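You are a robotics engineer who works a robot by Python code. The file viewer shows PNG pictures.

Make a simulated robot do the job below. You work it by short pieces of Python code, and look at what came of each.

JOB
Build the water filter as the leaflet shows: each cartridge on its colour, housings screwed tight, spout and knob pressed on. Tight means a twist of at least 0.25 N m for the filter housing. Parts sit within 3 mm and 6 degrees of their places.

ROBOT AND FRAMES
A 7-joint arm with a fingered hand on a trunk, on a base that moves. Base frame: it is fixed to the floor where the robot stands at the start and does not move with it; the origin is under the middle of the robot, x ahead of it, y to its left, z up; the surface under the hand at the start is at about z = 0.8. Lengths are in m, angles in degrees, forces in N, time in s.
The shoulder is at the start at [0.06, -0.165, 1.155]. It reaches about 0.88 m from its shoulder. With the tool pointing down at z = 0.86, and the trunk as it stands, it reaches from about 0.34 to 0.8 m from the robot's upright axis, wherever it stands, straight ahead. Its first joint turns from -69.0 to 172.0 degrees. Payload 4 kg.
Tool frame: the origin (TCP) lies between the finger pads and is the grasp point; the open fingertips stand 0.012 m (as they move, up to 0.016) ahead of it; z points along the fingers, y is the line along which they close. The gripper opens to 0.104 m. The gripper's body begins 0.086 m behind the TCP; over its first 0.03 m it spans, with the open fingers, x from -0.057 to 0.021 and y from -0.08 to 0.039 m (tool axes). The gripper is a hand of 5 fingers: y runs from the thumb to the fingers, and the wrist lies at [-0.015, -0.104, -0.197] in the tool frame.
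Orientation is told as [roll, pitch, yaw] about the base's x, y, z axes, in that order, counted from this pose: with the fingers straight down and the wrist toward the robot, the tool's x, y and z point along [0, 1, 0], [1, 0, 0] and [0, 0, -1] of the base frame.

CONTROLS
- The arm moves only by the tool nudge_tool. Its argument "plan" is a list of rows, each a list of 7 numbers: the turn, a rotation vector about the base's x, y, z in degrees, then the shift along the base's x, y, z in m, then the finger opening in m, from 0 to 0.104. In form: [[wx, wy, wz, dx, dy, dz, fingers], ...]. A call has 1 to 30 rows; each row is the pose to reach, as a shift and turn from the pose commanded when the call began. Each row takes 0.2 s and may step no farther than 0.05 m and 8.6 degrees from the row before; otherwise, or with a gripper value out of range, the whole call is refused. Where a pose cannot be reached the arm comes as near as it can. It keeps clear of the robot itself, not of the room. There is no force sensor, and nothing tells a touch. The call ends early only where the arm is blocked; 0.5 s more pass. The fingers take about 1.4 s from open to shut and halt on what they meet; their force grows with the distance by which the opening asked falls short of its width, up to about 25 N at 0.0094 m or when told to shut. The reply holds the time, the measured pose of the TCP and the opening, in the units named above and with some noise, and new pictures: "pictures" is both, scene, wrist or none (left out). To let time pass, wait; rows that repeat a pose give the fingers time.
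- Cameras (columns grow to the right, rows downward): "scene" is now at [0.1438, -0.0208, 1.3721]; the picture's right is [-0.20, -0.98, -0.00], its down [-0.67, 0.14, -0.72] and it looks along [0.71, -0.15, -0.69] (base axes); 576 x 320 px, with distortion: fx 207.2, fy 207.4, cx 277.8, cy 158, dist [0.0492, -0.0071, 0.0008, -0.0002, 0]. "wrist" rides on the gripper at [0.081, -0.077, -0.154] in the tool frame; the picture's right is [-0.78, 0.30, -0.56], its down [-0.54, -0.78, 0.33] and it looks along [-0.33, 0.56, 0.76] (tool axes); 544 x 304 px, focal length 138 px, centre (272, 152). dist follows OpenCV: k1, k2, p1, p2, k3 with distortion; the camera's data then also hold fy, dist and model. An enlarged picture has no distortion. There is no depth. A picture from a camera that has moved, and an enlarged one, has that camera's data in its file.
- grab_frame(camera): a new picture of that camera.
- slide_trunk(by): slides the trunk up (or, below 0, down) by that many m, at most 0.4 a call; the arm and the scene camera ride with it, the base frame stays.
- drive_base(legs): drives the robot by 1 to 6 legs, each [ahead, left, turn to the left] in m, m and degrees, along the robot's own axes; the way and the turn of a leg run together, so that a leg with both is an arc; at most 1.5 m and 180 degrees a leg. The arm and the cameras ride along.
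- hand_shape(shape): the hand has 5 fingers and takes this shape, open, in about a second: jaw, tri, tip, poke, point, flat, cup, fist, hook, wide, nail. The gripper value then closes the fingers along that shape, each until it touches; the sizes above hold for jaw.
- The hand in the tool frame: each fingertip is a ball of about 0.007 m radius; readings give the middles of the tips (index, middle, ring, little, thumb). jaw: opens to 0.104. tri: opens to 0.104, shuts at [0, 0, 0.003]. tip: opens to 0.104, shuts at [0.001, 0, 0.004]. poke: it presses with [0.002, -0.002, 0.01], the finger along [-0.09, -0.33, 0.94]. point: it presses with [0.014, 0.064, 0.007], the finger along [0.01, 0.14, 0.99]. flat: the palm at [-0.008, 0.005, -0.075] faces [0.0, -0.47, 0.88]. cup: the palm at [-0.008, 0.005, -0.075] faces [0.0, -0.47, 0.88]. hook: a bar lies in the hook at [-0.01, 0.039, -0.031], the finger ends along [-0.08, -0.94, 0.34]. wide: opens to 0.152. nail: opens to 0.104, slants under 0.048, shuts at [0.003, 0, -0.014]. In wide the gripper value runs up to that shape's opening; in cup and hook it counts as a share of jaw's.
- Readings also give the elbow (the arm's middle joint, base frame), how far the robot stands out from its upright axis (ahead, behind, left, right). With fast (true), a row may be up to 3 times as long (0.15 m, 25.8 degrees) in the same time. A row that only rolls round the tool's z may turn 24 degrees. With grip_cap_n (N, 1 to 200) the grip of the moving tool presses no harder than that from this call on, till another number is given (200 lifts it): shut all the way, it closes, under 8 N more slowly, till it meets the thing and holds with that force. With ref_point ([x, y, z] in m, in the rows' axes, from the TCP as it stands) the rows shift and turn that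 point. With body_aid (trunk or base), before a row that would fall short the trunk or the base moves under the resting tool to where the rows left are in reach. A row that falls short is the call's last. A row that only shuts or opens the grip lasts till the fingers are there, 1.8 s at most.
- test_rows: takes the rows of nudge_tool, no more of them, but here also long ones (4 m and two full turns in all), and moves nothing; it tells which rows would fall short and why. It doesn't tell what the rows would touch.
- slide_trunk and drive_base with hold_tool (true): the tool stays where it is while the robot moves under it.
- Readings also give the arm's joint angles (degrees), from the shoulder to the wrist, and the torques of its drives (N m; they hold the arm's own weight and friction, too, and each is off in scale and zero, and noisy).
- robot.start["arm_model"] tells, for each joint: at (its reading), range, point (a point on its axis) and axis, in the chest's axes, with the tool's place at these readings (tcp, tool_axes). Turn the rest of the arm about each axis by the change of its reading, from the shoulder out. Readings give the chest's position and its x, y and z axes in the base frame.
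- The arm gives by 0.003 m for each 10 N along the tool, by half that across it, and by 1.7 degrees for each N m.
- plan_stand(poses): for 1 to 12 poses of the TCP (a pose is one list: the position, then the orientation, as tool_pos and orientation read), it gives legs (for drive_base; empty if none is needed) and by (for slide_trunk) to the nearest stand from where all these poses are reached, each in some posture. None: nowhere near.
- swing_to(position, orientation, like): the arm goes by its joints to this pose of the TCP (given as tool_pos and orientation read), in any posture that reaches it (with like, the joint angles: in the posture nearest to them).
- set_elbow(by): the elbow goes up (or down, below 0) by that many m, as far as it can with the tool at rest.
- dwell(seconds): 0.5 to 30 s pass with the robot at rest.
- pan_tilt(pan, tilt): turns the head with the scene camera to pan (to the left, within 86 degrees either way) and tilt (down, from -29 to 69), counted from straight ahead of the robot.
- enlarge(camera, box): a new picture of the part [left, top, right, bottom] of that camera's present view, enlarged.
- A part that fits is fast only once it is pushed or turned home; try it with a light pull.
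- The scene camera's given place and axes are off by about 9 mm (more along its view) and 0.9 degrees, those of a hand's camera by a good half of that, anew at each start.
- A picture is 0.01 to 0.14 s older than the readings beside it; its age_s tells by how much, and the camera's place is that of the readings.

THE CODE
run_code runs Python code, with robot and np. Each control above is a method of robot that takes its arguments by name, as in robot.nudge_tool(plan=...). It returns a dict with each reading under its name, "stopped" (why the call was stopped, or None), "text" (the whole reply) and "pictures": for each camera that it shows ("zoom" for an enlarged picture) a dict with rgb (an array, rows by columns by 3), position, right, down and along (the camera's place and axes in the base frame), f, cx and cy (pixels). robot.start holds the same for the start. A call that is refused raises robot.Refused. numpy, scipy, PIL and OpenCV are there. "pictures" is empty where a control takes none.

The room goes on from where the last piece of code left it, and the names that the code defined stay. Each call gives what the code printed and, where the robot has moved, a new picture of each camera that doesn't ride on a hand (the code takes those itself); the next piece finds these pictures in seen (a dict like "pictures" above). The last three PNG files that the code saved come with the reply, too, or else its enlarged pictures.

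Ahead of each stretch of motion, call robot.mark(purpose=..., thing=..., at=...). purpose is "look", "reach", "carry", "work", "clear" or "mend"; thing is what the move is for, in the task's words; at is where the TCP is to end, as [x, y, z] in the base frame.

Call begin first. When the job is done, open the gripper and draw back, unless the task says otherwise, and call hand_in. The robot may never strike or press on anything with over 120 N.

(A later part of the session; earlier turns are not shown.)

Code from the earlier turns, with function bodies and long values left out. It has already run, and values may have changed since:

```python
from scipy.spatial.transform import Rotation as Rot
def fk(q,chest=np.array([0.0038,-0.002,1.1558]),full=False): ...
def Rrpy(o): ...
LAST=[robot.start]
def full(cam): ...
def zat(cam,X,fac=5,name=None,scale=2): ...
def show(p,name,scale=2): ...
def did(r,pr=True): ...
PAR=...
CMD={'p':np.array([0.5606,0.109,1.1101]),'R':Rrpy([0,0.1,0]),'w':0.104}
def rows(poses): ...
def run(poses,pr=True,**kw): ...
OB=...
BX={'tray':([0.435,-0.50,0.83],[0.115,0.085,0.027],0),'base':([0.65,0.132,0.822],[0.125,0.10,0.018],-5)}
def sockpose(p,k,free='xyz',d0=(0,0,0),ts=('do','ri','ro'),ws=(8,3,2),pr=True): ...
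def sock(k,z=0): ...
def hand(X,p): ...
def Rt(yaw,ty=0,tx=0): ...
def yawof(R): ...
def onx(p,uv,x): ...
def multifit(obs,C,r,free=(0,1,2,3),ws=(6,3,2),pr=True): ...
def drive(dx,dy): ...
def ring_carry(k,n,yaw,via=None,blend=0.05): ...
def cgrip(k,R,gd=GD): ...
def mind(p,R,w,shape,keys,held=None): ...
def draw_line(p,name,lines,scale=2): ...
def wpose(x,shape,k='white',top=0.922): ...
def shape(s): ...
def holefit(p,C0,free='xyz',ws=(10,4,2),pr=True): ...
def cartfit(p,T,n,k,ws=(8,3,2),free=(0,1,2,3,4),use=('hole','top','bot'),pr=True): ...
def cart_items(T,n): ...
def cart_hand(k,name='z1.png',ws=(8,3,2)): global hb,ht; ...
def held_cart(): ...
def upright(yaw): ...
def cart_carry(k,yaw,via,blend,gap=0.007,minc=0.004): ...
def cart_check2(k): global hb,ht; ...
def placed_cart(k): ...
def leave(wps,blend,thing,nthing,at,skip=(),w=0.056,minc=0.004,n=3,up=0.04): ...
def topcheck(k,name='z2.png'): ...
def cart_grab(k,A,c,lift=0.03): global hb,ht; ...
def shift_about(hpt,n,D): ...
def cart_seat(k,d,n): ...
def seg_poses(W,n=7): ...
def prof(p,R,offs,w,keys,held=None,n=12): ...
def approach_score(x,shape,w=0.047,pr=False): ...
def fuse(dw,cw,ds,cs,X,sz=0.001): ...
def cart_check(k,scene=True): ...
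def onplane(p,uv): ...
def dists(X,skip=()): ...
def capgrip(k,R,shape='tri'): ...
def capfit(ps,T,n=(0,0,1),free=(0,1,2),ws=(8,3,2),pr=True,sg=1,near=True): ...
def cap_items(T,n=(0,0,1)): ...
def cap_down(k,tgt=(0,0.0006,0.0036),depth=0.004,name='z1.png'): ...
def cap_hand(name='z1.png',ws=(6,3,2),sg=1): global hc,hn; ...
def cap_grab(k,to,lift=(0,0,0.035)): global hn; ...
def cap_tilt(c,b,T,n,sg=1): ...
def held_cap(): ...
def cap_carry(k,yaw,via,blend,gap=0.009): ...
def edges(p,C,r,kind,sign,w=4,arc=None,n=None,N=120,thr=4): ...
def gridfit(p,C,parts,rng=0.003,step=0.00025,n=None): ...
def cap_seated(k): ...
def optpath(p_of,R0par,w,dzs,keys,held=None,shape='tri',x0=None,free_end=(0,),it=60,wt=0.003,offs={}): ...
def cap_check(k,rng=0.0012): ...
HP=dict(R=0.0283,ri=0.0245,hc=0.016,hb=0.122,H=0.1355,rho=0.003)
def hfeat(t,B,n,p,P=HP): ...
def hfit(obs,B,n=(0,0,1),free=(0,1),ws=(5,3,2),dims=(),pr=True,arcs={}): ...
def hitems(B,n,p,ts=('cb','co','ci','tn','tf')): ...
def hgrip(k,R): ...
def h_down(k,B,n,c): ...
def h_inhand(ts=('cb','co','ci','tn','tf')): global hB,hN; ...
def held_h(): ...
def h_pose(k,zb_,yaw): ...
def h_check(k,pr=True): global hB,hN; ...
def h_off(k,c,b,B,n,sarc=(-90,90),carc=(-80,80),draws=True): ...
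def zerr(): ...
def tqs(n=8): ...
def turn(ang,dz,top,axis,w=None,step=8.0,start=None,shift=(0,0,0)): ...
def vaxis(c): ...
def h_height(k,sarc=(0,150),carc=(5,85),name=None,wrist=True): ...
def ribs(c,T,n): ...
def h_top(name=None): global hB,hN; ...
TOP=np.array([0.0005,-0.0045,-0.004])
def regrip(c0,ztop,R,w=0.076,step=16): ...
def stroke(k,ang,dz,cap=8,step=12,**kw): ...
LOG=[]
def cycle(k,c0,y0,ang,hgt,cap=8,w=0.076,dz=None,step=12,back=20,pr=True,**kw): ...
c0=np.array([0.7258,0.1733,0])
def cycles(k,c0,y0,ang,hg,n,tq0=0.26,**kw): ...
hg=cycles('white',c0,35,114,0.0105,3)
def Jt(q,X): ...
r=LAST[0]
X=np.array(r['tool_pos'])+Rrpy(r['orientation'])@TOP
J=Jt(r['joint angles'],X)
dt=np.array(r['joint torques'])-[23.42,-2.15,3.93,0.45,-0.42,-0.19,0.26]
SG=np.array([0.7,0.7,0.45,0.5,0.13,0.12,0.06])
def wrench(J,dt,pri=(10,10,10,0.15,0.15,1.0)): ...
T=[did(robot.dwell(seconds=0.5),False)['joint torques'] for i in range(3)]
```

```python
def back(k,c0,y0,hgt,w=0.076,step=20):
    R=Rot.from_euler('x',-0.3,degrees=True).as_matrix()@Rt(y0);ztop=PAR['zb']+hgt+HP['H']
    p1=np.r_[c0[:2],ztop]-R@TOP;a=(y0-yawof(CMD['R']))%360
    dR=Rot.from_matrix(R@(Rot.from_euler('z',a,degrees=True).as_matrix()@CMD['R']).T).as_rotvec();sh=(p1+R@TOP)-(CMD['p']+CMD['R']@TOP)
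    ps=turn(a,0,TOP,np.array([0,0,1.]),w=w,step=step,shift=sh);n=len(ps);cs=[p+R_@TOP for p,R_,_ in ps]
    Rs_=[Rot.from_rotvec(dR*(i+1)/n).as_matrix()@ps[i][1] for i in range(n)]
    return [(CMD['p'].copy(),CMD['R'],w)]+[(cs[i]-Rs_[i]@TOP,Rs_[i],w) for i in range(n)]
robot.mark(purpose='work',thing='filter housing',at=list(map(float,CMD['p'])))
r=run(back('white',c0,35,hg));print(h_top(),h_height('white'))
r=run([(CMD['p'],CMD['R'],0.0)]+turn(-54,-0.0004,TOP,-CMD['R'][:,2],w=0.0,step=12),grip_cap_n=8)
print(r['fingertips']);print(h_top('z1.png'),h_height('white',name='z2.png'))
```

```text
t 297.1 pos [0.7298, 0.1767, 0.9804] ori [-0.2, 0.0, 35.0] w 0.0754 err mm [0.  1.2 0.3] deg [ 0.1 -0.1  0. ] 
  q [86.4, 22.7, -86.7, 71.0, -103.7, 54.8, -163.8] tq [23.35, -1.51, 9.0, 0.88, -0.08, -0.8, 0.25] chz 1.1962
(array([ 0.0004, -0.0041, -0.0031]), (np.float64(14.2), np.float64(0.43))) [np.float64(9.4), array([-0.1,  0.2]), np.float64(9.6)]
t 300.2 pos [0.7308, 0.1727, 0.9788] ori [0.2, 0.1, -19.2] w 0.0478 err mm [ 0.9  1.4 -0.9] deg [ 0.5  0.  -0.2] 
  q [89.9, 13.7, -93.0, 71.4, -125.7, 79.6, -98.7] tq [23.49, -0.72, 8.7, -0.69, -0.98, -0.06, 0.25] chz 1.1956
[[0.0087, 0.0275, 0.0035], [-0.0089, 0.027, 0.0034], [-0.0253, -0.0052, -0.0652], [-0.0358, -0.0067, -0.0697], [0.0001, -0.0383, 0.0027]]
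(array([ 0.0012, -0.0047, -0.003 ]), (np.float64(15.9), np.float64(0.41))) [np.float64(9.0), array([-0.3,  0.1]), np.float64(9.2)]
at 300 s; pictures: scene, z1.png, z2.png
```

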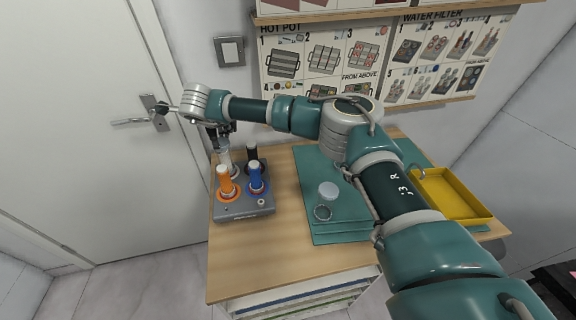

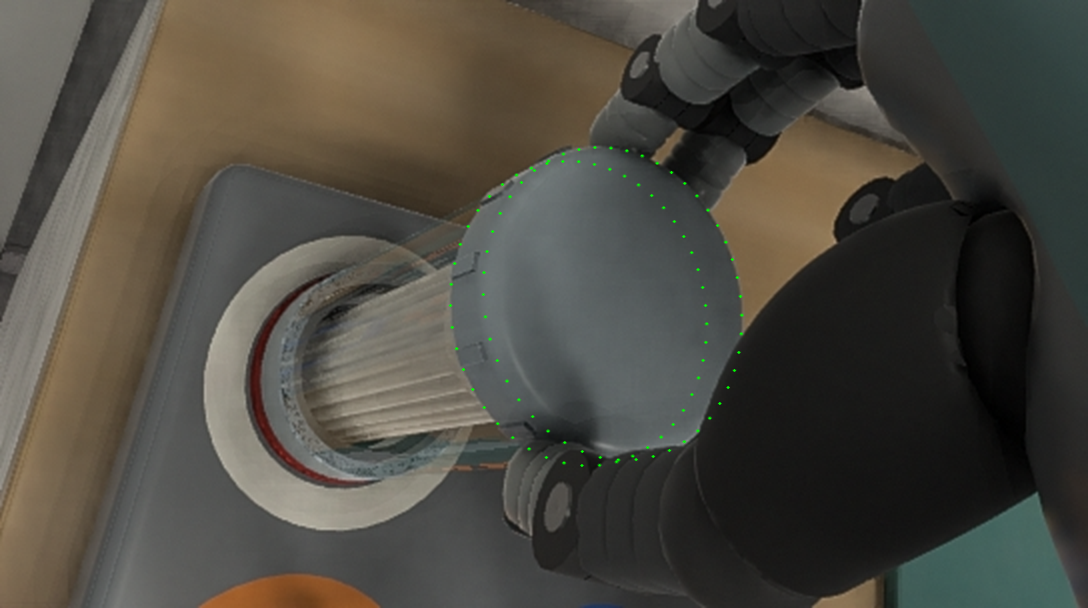

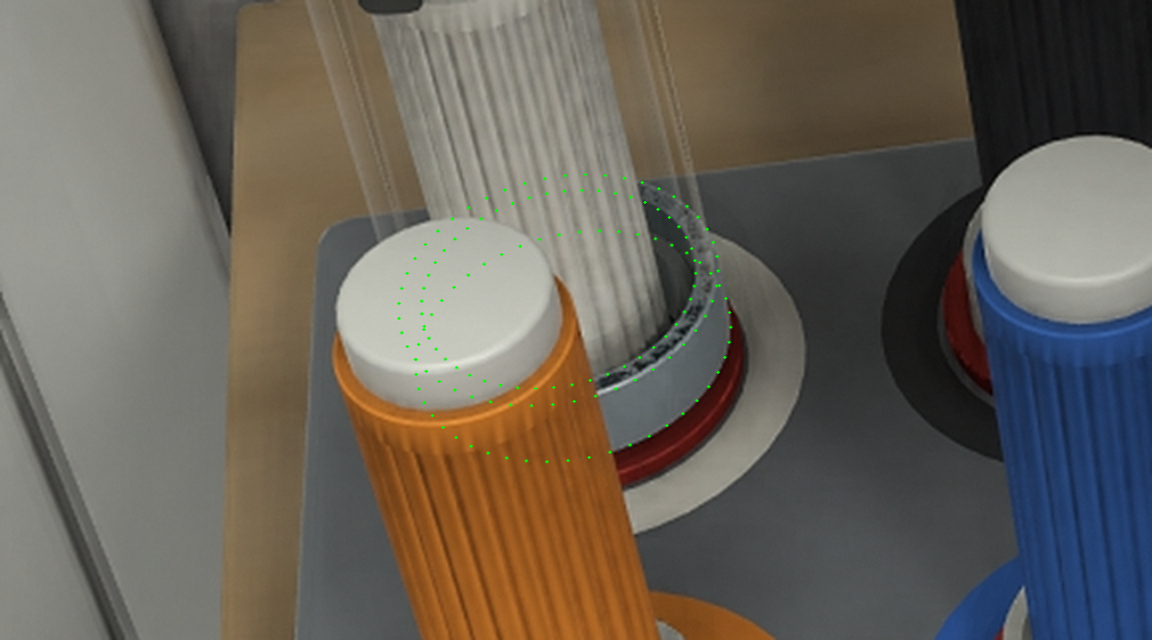

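```python
def cycles(k,c0,y0,ang,hg,n,tq0=0.26,stop=0.0036,**kw):
    rb0=h_top()[1][0]
    for i in range(n):
        yb=yawof(CMD['R']);_,rb,r=cycle(k,c0,y0,ang,hg,**kw);H=LOG[-1][3];ex=hg-0.003*ang/360
        ok=[x/1e3 for x in (H[0],H[2]) if ex-0.0008<x/1e3<hg+0.0008];h2=np.mean(ok+[ex]) if ok else ex
        slip=(rb-rb0+((y0-yb)%360)+15)%30-15;rb0=rb
        print('   height now',round(h2*1e3,1),'slip',round(slip,1));d=hg-h2;hg=h2
        if r['stopped'] or not ok or abs(r['joint torques'][6]-tq0)>0.3 or abs(slip)>10 or d<0.003*ang/360*0.55 or hg<stop: break
    return hg
r=run(turn(-58,-0.0005,TOP,-CMD['R'][:,2],w=0.0,step=12));print(h_top(),h_height('white'))
hg=cycles('white',c0,35,112,0.0086,4)
```

```text
t 302.0 pos [0.7273, 0.1706, 0.9783] ori [0.2, -0.2, -77.3] w 0.0478 err mm [ 1.   1.8 -0.9] deg [ 0.1 -0.2 -0.3] 
  q [88.9, -10.4, -92.3, 30.7, -122.4, 104.8, -65.4] tq [24.39, -1.23, 4.79, -0.51, -1.11, -0.05, 0.42] chz 1.1956
(array([ 0.0009, -0.0053, -0.0042]), (np.float64(15.5), np.float64(0.39))) [np.float64(8.5), array([-0.3,  0.1]), np.float64(8.7)]
t 308.8 err [ 0.4  1.9 -1.8] [ 0.2 -0.   0.1] q [89.2, -9.8, -92.7, 31.8, -121.7, 104.9, -65.3] tq [22.5, -1.29, 3.82, 0.13, -0.58, 0.27, 0.26] 
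   tips [[0.0087, 0.0275, 0.0035], [-0.0089, 0.027, 0.0034]] [0.0001, -0.0383, 0.0027] top [ 0.0011 -0.005  -0.0041] ribs 26.8 0.48 height [7.4, [-0.0, 0.1], 7.7]
   height now 7.6 slip 3.2
t 315.3 err [2.4 2.1 0.3] [ 0.2 -0.  -0.1] q [91.0, -9.8, -95.6, 32.0, -117.9, 104.8, -65.0] tq [23.44, -1.18, 4.56, 0.35, -0.4, 0.55, 0.31] 
   tips [[0.0094, 0.0282, 0.0043], [-0.0089, 0.027, 0.0034]] [0.0001, -0.0383, 0.0027] top [ 0.0007 -0.0051 -0.0042] ribs 5.4 0.46 height [6.5, [-0.3, 0.2], 6.8]
   height now 6.7 slip 0.6
t 322.1 err [1.7 1.  0.8] [ 0.1 -0.  -0.1] q [91.6, -10.2, -98.2, 31.4, -115.4, 104.0, -64.8] tq [24.88, -0.7, 4.22, -0.94, -0.84, 0.13, 0.3] 
   tips [[0.0085, 0.0277, 0.0045], [-0.0089, 0.027, 0.0034]] [-0.0003, -0.0385, 0.0033] top [ 0.0006 -0.0054 -0.0045] ribs 22.5 0.34 height [5.5, [0.0, 0.3], 6.1]
   height now 5.8 slip 9.1
t 329.1 err [-0.3  2.3  0.9] [ 0.2 -0.2 -0.3] q [92.3, -9.9, -99.0, 32.0, -114.1, 104.1, -64.4] tq [25.17, -0.45, 4.26, -1.79, -1.44, 0.09, 0.51] 
   tips [[0.0085, 0.0277, 0.0045], [-0.0089, 0.027, 0.0034]] [0.0004, -0.0379, 0.0024] top [ 0.0016 -0.0051 -0.0032] ribs 1.4 0.56 height [4.7, [-0.1, 0.1], 5.0]
   height now 4.8 slip 0.9
at 329 s; pictures: scene, z1.png, z2.png
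```

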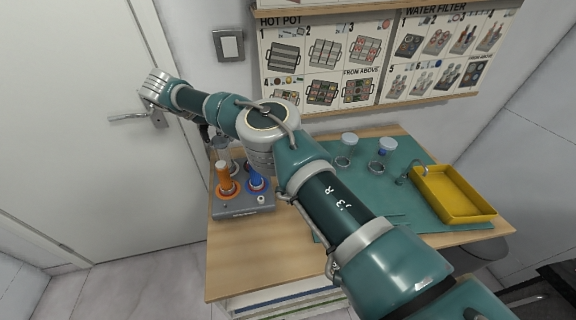

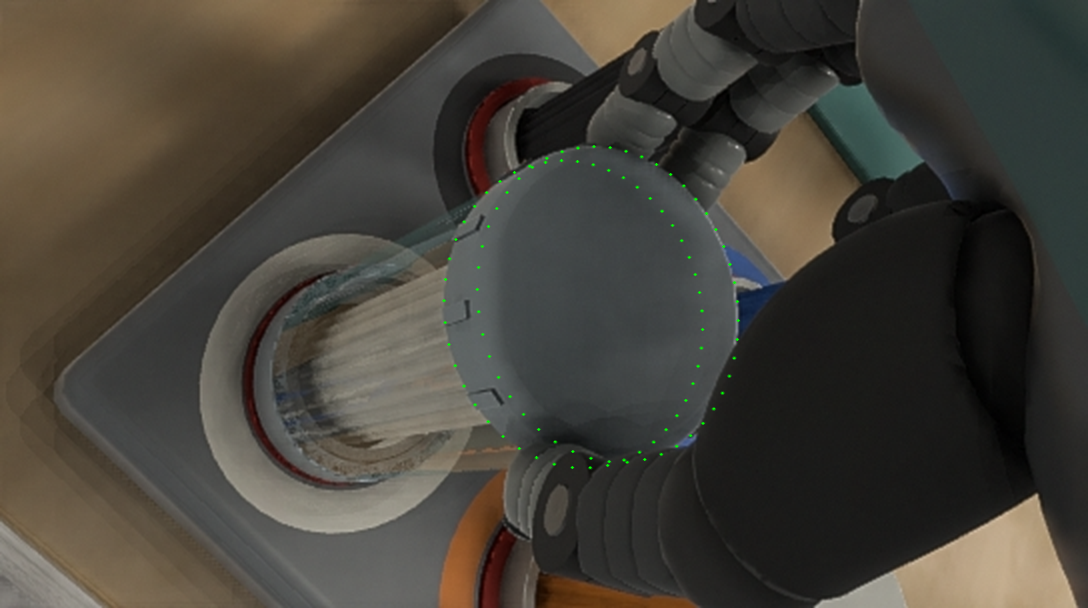

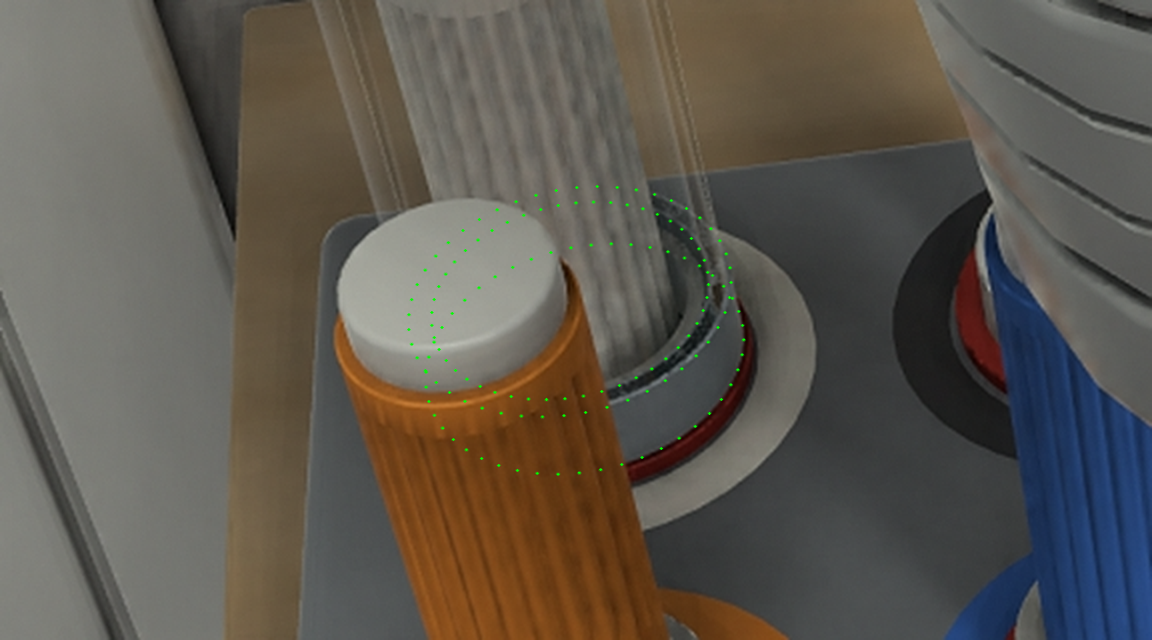

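```python
hg=cycles('white',c0,35,112,hg,2,tq0=0.35,stop=0.0032)
```

```text
t 335.4 err [ 1.2  2.1 -0.7] [ 0.2 -0.1  0.2] q [91.0, -9.5, -98.2, 32.6, -115.6, 103.5, -64.1] tq [24.33, -0.01, 4.4, -0.91, -0.72, 0.59, 0.46] 
   tips [[0.0106, 0.0279, 0.0043], [-0.0089, 0.027, 0.0034]] [-0.0034, -0.0376, 0.0033] top [ 0.0009 -0.0052 -0.0037] ribs 16.2 0.51 height [3.9, [-0.1, 0.0], 4.5]
   height now 4.1 slip 6.9
t 342.1 err [-1.5 -2.7  0.2] [-0.4 -0.1  0.4] q [91.3, -9.8, -100.6, 32.2, -113.8, 102.9, -64.5] tq [27.2, -4.67, 5.38, -1.4, -1.21, -2.62, 0.96] 
   tips [[0.0098, 0.02, 0.0043], [-0.0079, 0.0143, 0.0033]] [-0.0186, -0.023, 0.0] top [ 0.004  -0.0094 -0.0081] ribs 21.8 0.13 height [12.8, [0.9, 0.8], 0.3]
   height now 3.2 slip -2.4
at 342 s; pictures: scene, z1.png, z2.png
```

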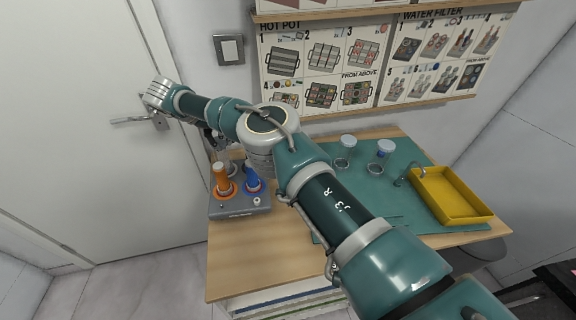

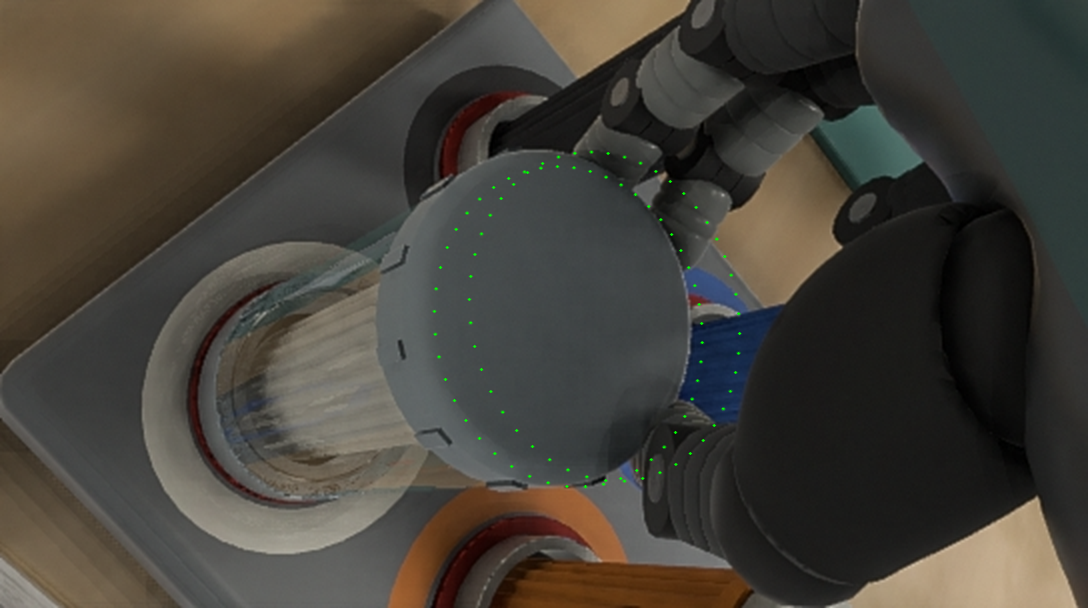

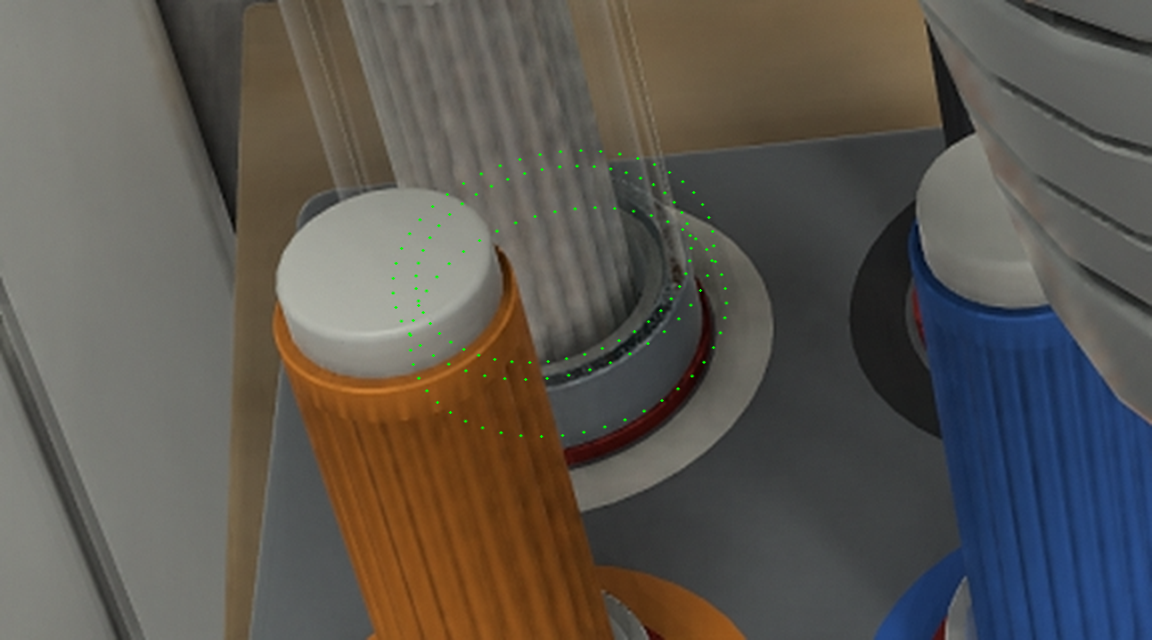

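```python
r=LAST[0];X=np.array(r['tool_pos'])+Rrpy(r['orientation'])@TOP;J=Jt(r['joint angles'],X)
print(wrench(J,np.array(r['joint torques'])-[24,-1.0,4.2,-0.3,-0.65,0.1,0.28]))
b=zat('scene',np.array([0.66,0.14,0.86]),4,'z1.png');c=full('wrist');show(c,'z2.png')
c=zat('wrist',np.array([0.69,0.14,0.84]),2.2,'z3.png')
```

```text
(array([11.3804,  7.7555,  1.4691, -0.0141,  0.0174, -0.3591]), array([0.8933, 0.7683, 1.0243, 0.1325, 0.143 , 0.109 ]))
at 342 s; pictures: z1.png, z2.png, z3.png
```

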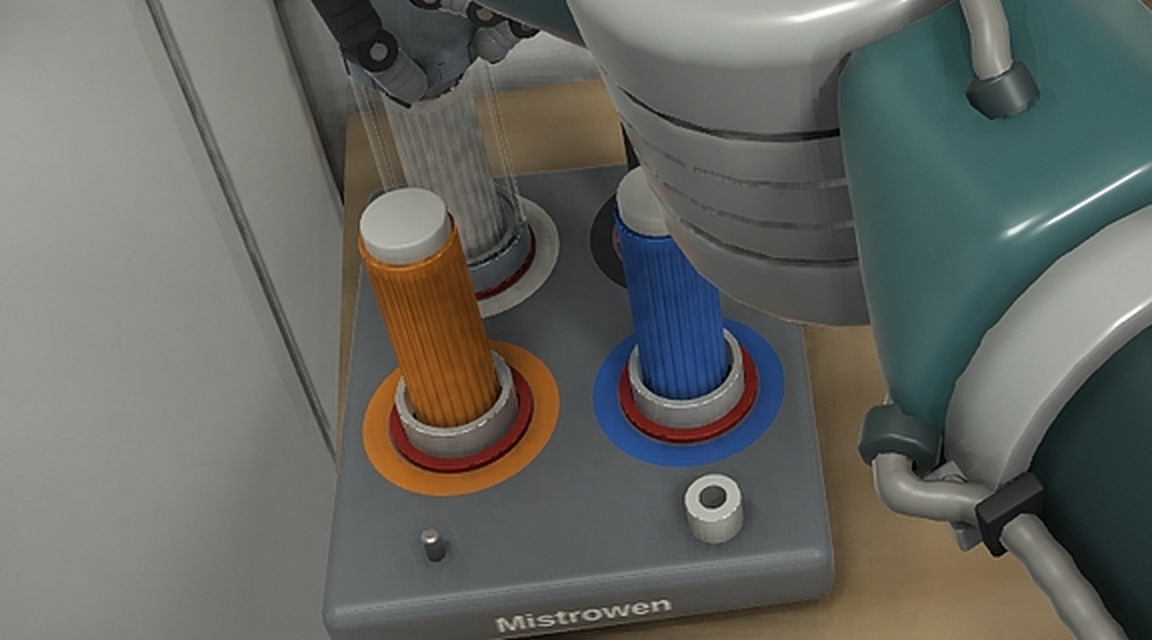

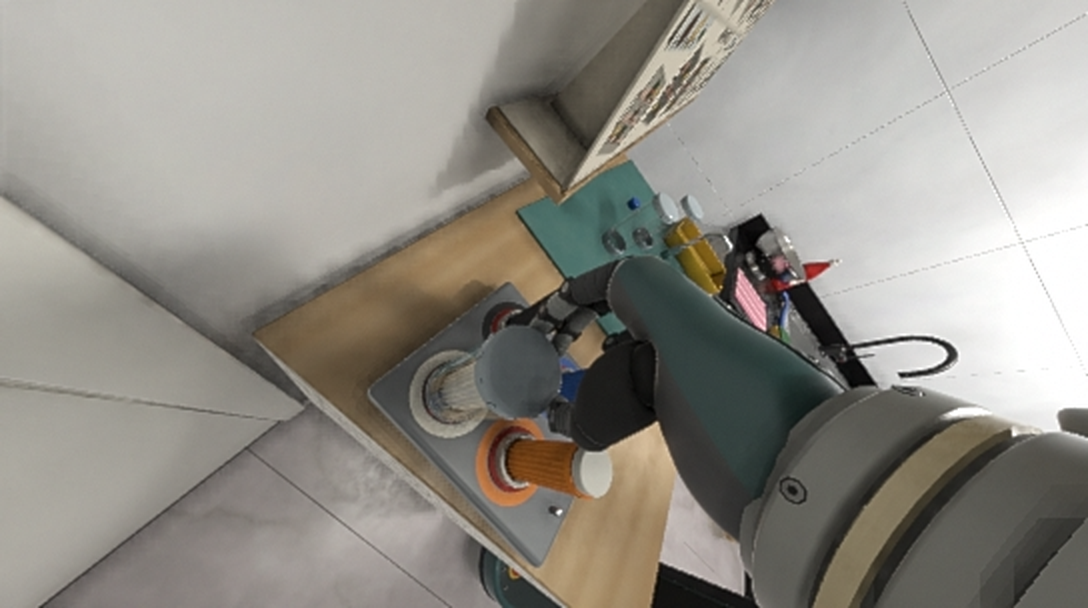

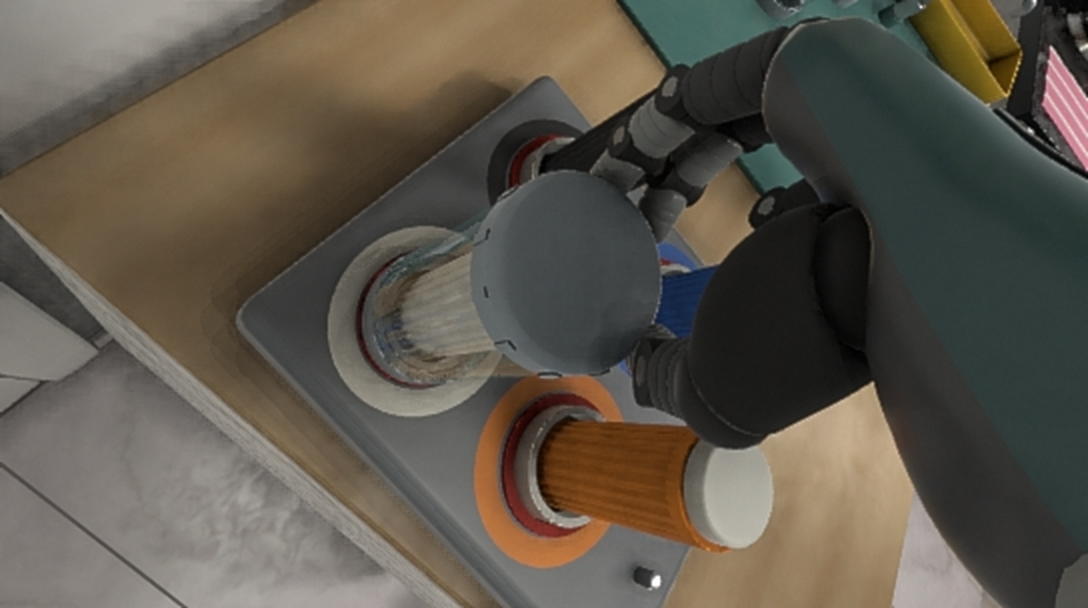

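```python
robot.mark(purpose='clear',thing='filter housing',at=list(map(float,CMD['p'])))
r=run([(CMD['p'],CMD['R'],0.088)]);print(r['fingertips'])
OLD={k:sock(k)[:2].copy() for k in ('white','black','orange','blue')};ORIG=dict(OLD);SH0=np.array(OB['spoutsock'][:2]);KP0=np.array(OB['knobpin'][:2])
def coarse(p,k,rng=0.03):
    C,q=gridfit(p,sock(k,PAR['zb']),[(0,PAR['r_do'],(-100,100),1),(0.0015,PAR['r_go'],(-80,80),1)],rng=rng,step=0.001);return C,q
for k in ('white','orange','blue'):
    b=zat('scene',sock(k,0.85)+[0.005,0.012,0],6);C,q=coarse(b,k);S=sockpose(b,k,free='xy',d0=C-sock(k,PAR['zb']),ts=('do',),ws=(3,2));print(k,C,q,S)
c=zat('wrist',np.array([0.69,0.16,0.84]),2.4,'z1.png')
for k in ('white','orange'):
    C,q=coarse(c,k);S=sockpose(c,k,free='xyz',d0=C-sock(k,PAR['zb']),ts=('do',),ws=(3,2));print(k,C,q,S)
_=zat('scene',np.array([0.66,0.14,0.86]),4,'z2.png')
```

```text
t 343.6 pos [0.7279, 0.1699, 0.9739] ori [0.2, -0.2, -77.2] w 0.0876 err mm [1.6 1.1 0.1] deg [ 0.1 -0.2 -0.2] 
  q [91.4, -10.3, -100.4, 31.3, -113.5, 102.9, -64.3] tq [23.86, -2.01, 4.1, -0.95, -0.53, 0.27, 0.15] chz 1.1885
[[0.0088, 0.0511, 0.004], [-0.0081, 0.0508, 0.004], [-0.0241, -0.0068, -0.0559], [-0.0372, -0.0087, -0.0627], [0.0001, -0.0519, 0.0026]]
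socket white shift mm [6.4 6.  0. ] {'do': 82} med 0.06
white [0.7311 0.1793 0.8401] 1.92 [0.7318 0.1796 0.8576]
socket orange shift mm [6.7 9.2 0. ] {'do': 170} med 0.07
orange [0.6399 0.1912 0.8401] 2.83 [0.6397 0.1912 0.8576]
socket blue shift mm [3.3 9.6 0. ] {'do': 170} med 0.09
blue [0.6269 0.0962 0.8401] 2.6 [0.6277 0.0961 0.8576]
socket white shift mm [7.2 7.8 0. ] {'do': 159} med 0.08
white [0.7332 0.1818 0.8401] 2.51 [0.7326 0.1813 0.8576]
socket orange shift mm [ 7.4 11.   0.4] {'do': 129} med 0.15
orange [0.6404 0.193  0.8401] 2.06 [0.6404 0.193  0.858 ]
at 344 s; pictures: scene, z1.png, z2.png
```

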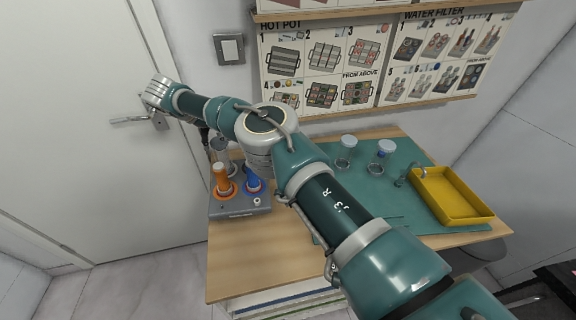

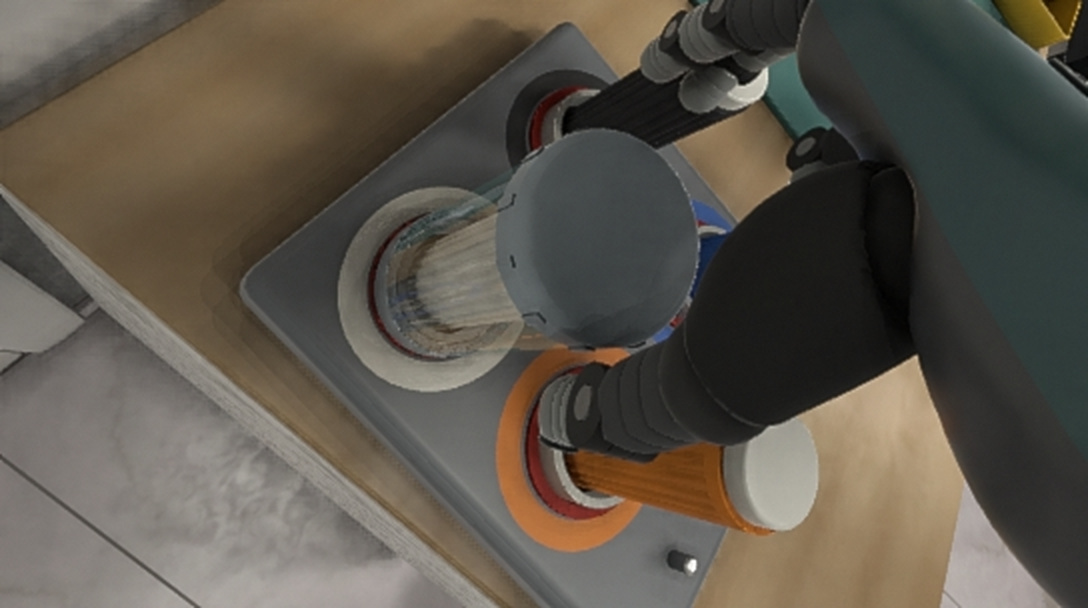

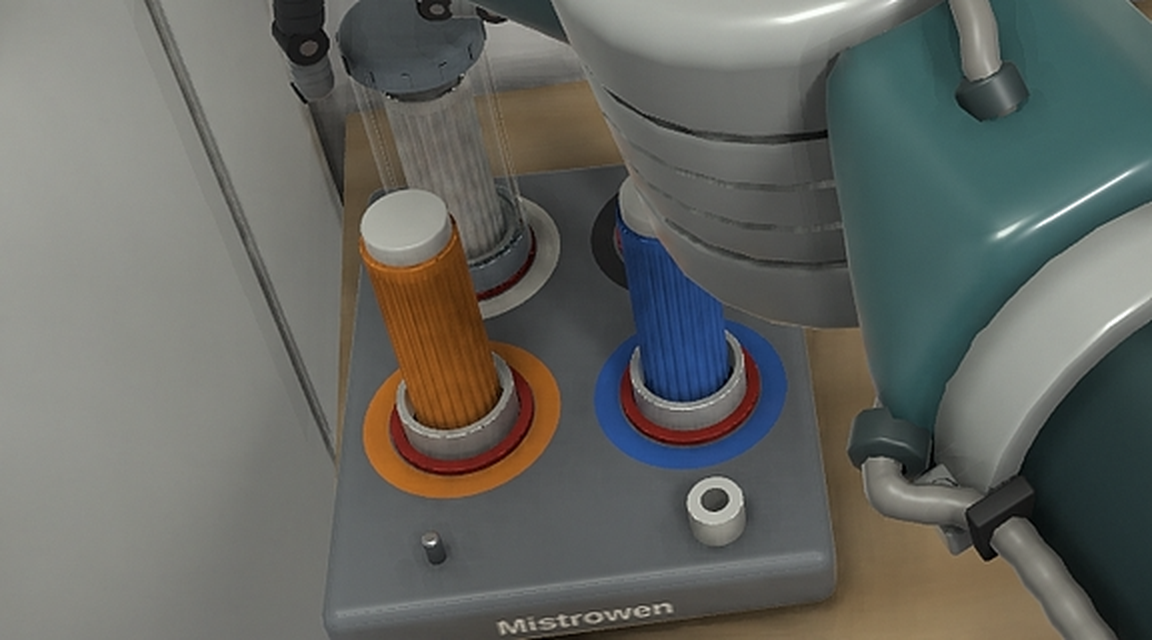

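```python
BASE0=dict(c=np.array(BX['base'][0][:2]),yaw=BX['base'][2]);BT=dict(t=np.zeros(2),a=0.0)
def setbase(S):
    ks=list(S);A=np.array([ORIG[k] for k in ks]);Bm=np.array([S[k][:2] for k in ks]);a0=A-A.mean(0);b0=Bm-Bm.mean(0)
    a=np.arctan2((a0[:,0]*b0[:,1]-a0[:,1]*b0[:,0]).sum(),(a0*b0).sum());M=np.array([[np.cos(a),-np.sin(a)],[np.sin(a),np.cos(a)]]);T=lambda x:M@(np.array(x)-A.mean(0))+Bm.mean(0)
    for k in ORIG:
        x=T(ORIG[k]);PAR['sx_'+k],PAR['sy_'+k]=x
        for pre in ('boss_','pin_','c_','h_'):
            if pre+k in OB: OB[pre+k][:2]=list(x)
    OB['spoutsock'][:2]=list(T(SH0));OB['knobpin'][:2]=list(T(KP0));cc=T(BASE0['c'])
    BX['base']=([*cc,BX['base'][0][2]],BX['base'][1],BASE0['yaw']+np.degrees(a));BT.update(t=cc-BASE0['c'],a=np.degrees(a))
    print('base moved in all by',(BT['t']*1e3).round(1),'mm',round(BT['a'],2),'deg; residual',np.abs(np.array([T(x) for x in A])-Bm).max().round(5))
def rebase(ks=('white','orange','blue'),rng=None):
    S={}
    for k in ks:
        b=zat('scene',sock(k,0.85),7);d0=(0,0,0) if rng is None else coarse(b,k,rng)[0]-sock(k,PAR['zb'])
        S[k]=sockpose(b,k,free='xy',d0=d0,ts=('do',),ws=(6,3,2))
    setbase(S)
setbase(dict(white=np.array([0.7318,0.1796]),orange=np.array([0.6397,0.1912]),blue=np.array([0.6277,0.0961])))
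print(h_height('white',name='z2.png'))
c=zat('wrist',sock('white',0.95),3.6);B,n=hfit([(c,('tn','tf'))],sock('white',0.8435)+[0.0008,0.0017,0],free=(0,1,2));hB=hand(B,c);hN=hand(B+n,c)-hB;print(h_top('z1.png'))
b=zat('scene',np.array([0.60,0.25,0.82]),4,'z3.png')
```

```text
base moved in all by [4.9 8.7] mm -2.04 deg; residual 6e-05
[np.float64(4.0), array([-0.2,  0. ]), np.float64(4.2)]
housing bottom [0.7328 0.1813 0.8447] tilt [0. 0.] {} [59, 70] med 0.31
(array([ 0.008 , -0.0106, -0.0042]), (np.float64(10.2), np.float64(0.51)))
at 344 s; pictures: z2.png, z1.png, z3.png
```

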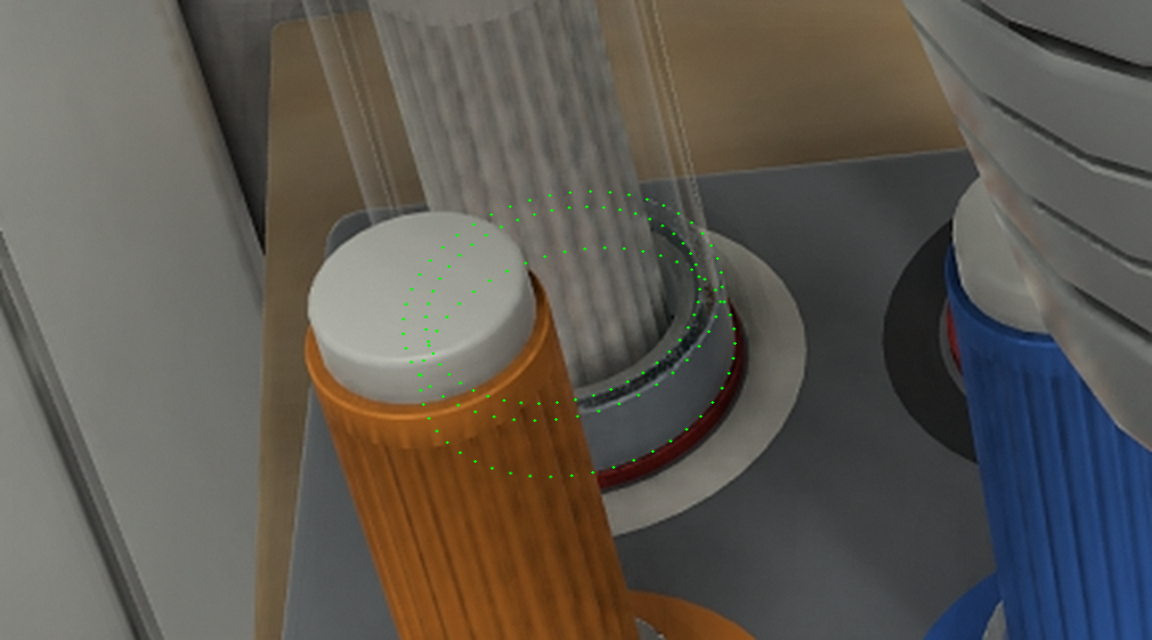

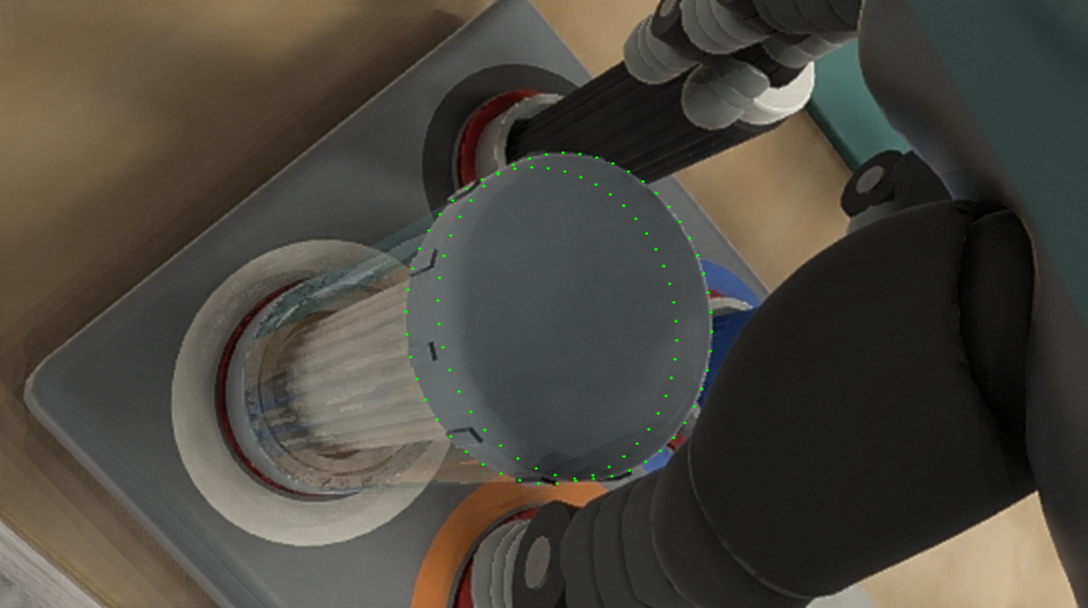

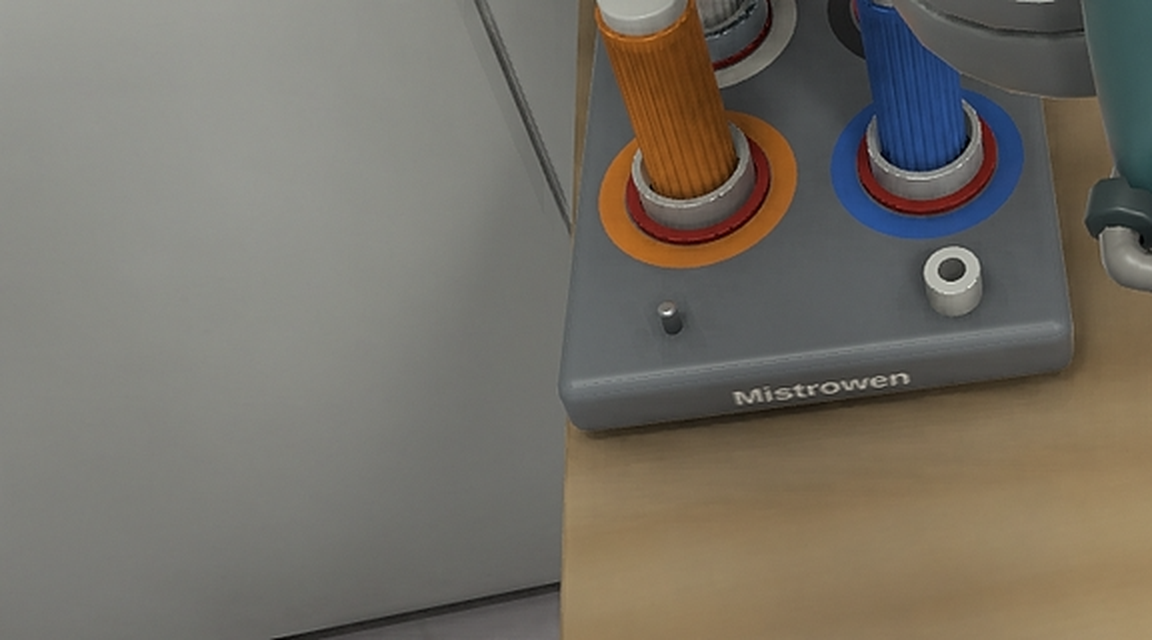

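```python
def tqavg(n=2): return np.mean([LAST[0]['joint torques']]+[did(robot.dwell(seconds=0.5),False)['joint torques'] for i in range(n-1)],0)
def feel(t0,tq=None):
    r=LAST[0];R=Rrpy(r['orientation']);X=np.array(r['tool_pos'])+R@TOP;w,s=wrench(Jt(r['joint angles'],X),(np.array(r['joint torques']) if tq is None else tq)-t0)
    Ft=R.T@w[:3];ea=np.degrees(Rot.from_matrix(R@CMD['R'].T).as_rotvec())
    print('  force tool',Ft.round(1),'twist cw',round(-w[5],2),'+-',s[5].round(2),'| yaw err',ea[2].round(1),'pos err',((np.array(r['tool_pos'])-CMD['p'])*1e3).round(1),'tips',r['fingertips'][:2],r['fingertips'][4],'tq',r['joint torques']);return Ft,-w[5]
hg=0.004;c0=np.r_[sock('white')[:2]+[0.0002,-0.0001],0]
robot.mark(purpose='work',thing='filter housing',at=list(map(float,sock('white',0.974))))
r=run(back('white',c0,-8,hg,w=0.08,step=8)[1:]);t0=tqavg(2);print(t0)
c=zat('wrist',sock('white',0.95),3.6);B,n=hfit([(c,('tn','tf'))],sock('white',0.8441)+[0.0008,0.0017,0],free=(0,1,2));hB=hand(B,c);hN=hand(B+n,c)-hB;print(h_top('z1.png'))
```

```text
t 346.6 pos [0.7365, 0.1803, 0.9741] ori [0.0, 0.1, -8.0] w 0.082 err mm [ 0.2  2.  -0.5] deg [ 0.3  0.1 -0. ] 
  q [93.6, 14.8, -99.6, 71.6, -119.4, 68.9, -106.9] tq [23.27, -2.35, 9.02, -1.18, -0.48, -0.32, 0.21] chz 1.1936
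[23.295 -2.015  8.62  -1.23  -0.54  -0.285  0.265]
housing bottom [0.7327 0.1806 0.8435] tilt [0. 0.] {} [60, 52] med 0.21
(array([ 0.0011, -0.0041, -0.0033]), (np.float64(1.6), np.float64(0.5)))
at 347 s; pictures: scene, z1.png
```

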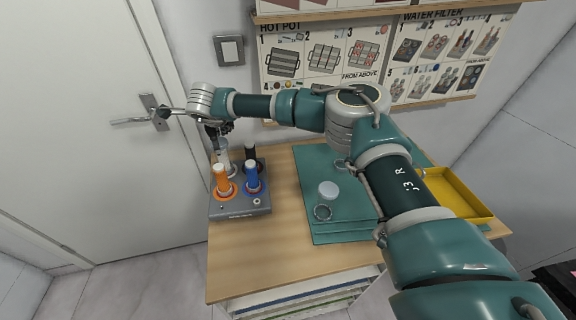

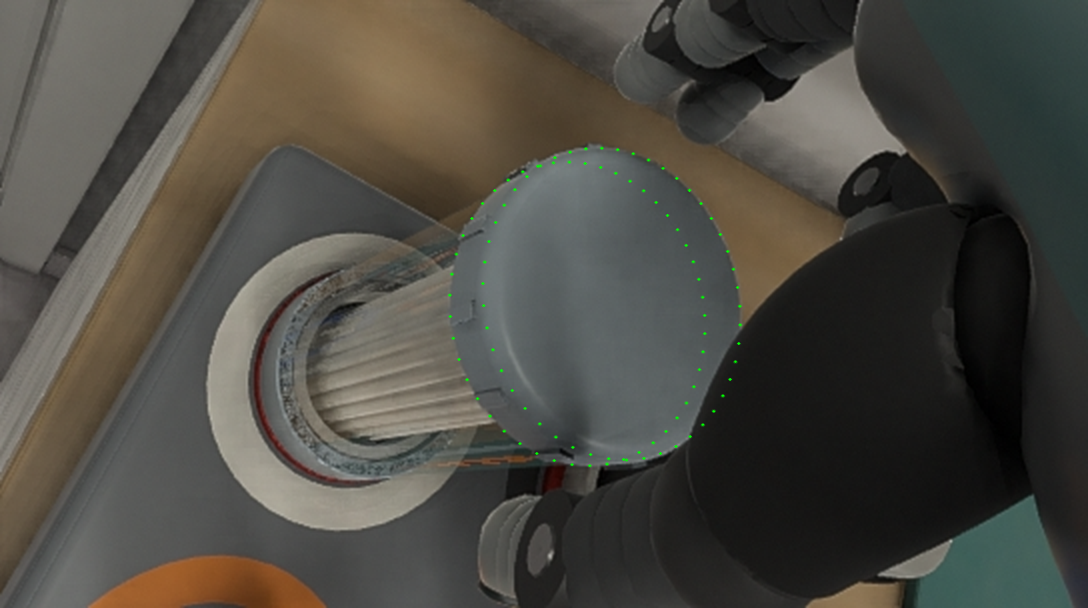

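```python
def twist(a,dz=0,dx=0,dy=0,**kw):
    return run(turn(-a,dz,TOP,-CMD['R'][:,2],w=0.0,step=4,shift=CMD['R']@[dx,dy,0]),pr=False,**kw)
r=run([(CMD['p'],CMD['R'],0.0)],pr=False,grip_cap_n=18);feel(t0)
twist(6,-0.0015);feel(t0);print(h_top('z1.png'))
```

```text
force tool [-0.  -0.7 -0.2] twist cw -0.01 +- 0.1 | yaw err -0.0 pos err [ 0.5  1.2 -0.8] tips [[0.0078, 0.0362, 0.0051], [-0.0081, 0.0295, 0.0042]] [-0.0005, -0.0389, 0.003] tq [23.2, -1.89, 8.77, -0.76, -0.46, -0.29, 0.26]
  force tool [-2.  -0.1  0.9] twist cw 0.16 +- 0.1 | yaw err 0.1 pos err [1.  2.2 0.2] tips [[0.0095, 0.0275, 0.0037], [-0.0087, 0.0279, 0.0029]] [-0.0008, -0.0373, 0.0031] tq [22.43, 0.03, 7.94, -1.09, -0.55, 0.2, 0.35]
(array([ 0.0003, -0.0041, -0.0044]), (np.float64(7.5), np.float64(0.42)))
at 350 s; pictures: scene, z1.png
```

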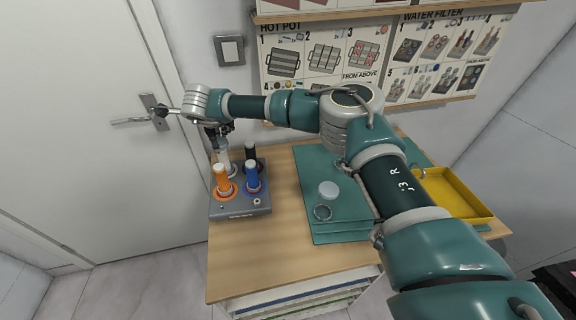

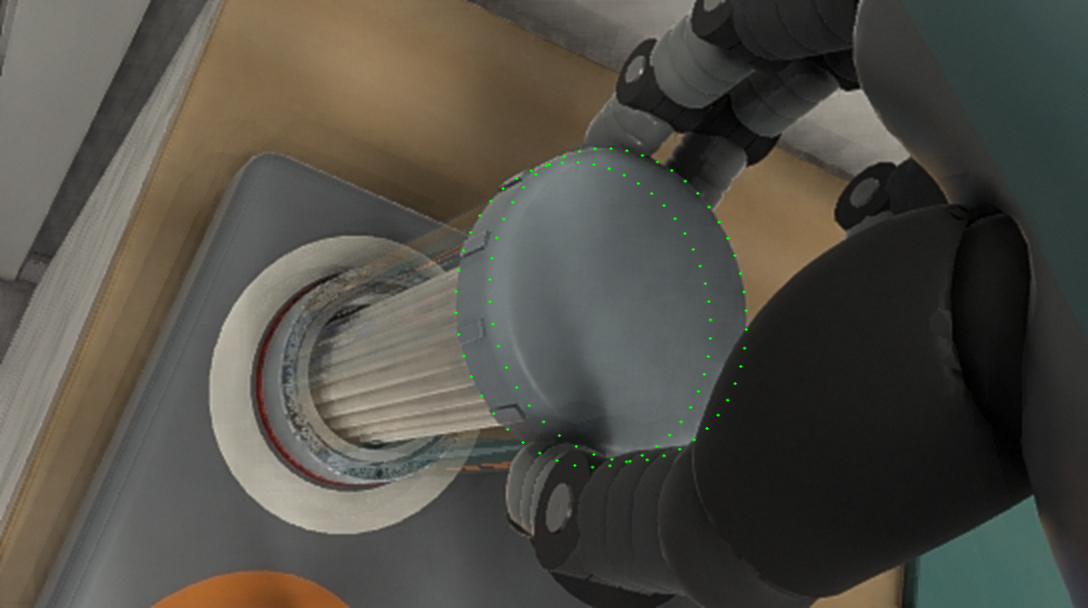

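```python
for i in range(2):
    twist(6,-0.0008);F,M=feel(t0);print(h_top('z1.png'))
    if M>0.5 or np.hypot(F[0],F[1])>6: break
```

```text
force tool [-4.4 -2.1  1.7] twist cw 0.35 +- 0.1 | yaw err 0.5 pos err [0.8 2.5 1. ] tips [[0.0096, 0.0267, 0.0044], [-0.009, 0.0279, 0.0045]] [-0.0046, -0.0372, 0.0027] tq [22.03, -0.07, 6.64, -0.87, -0.18, 0.93, 0.35]
(array([-0.0009, -0.0043, -0.0046]), (np.float64(12.1), np.float64(0.49)))
  force tool [-4.5 -2.   2.5] twist cw 0.6 +- 0.1 | yaw err 0.9 pos err [0.9 2.7 1.7] tips [[0.0096, 0.0267, 0.0044], [-0.0079, 0.028, 0.0035]] [-0.0046, -0.0372, 0.0027] tq [21.19, -0.57, 6.51, -1.21, -0.02, 1.14, 0.51]
(array([-0.0008, -0.0041, -0.0046]), (np.float64(15.6), np.float64(0.47)))
at 352 s; pictures: scene, z1.png
```

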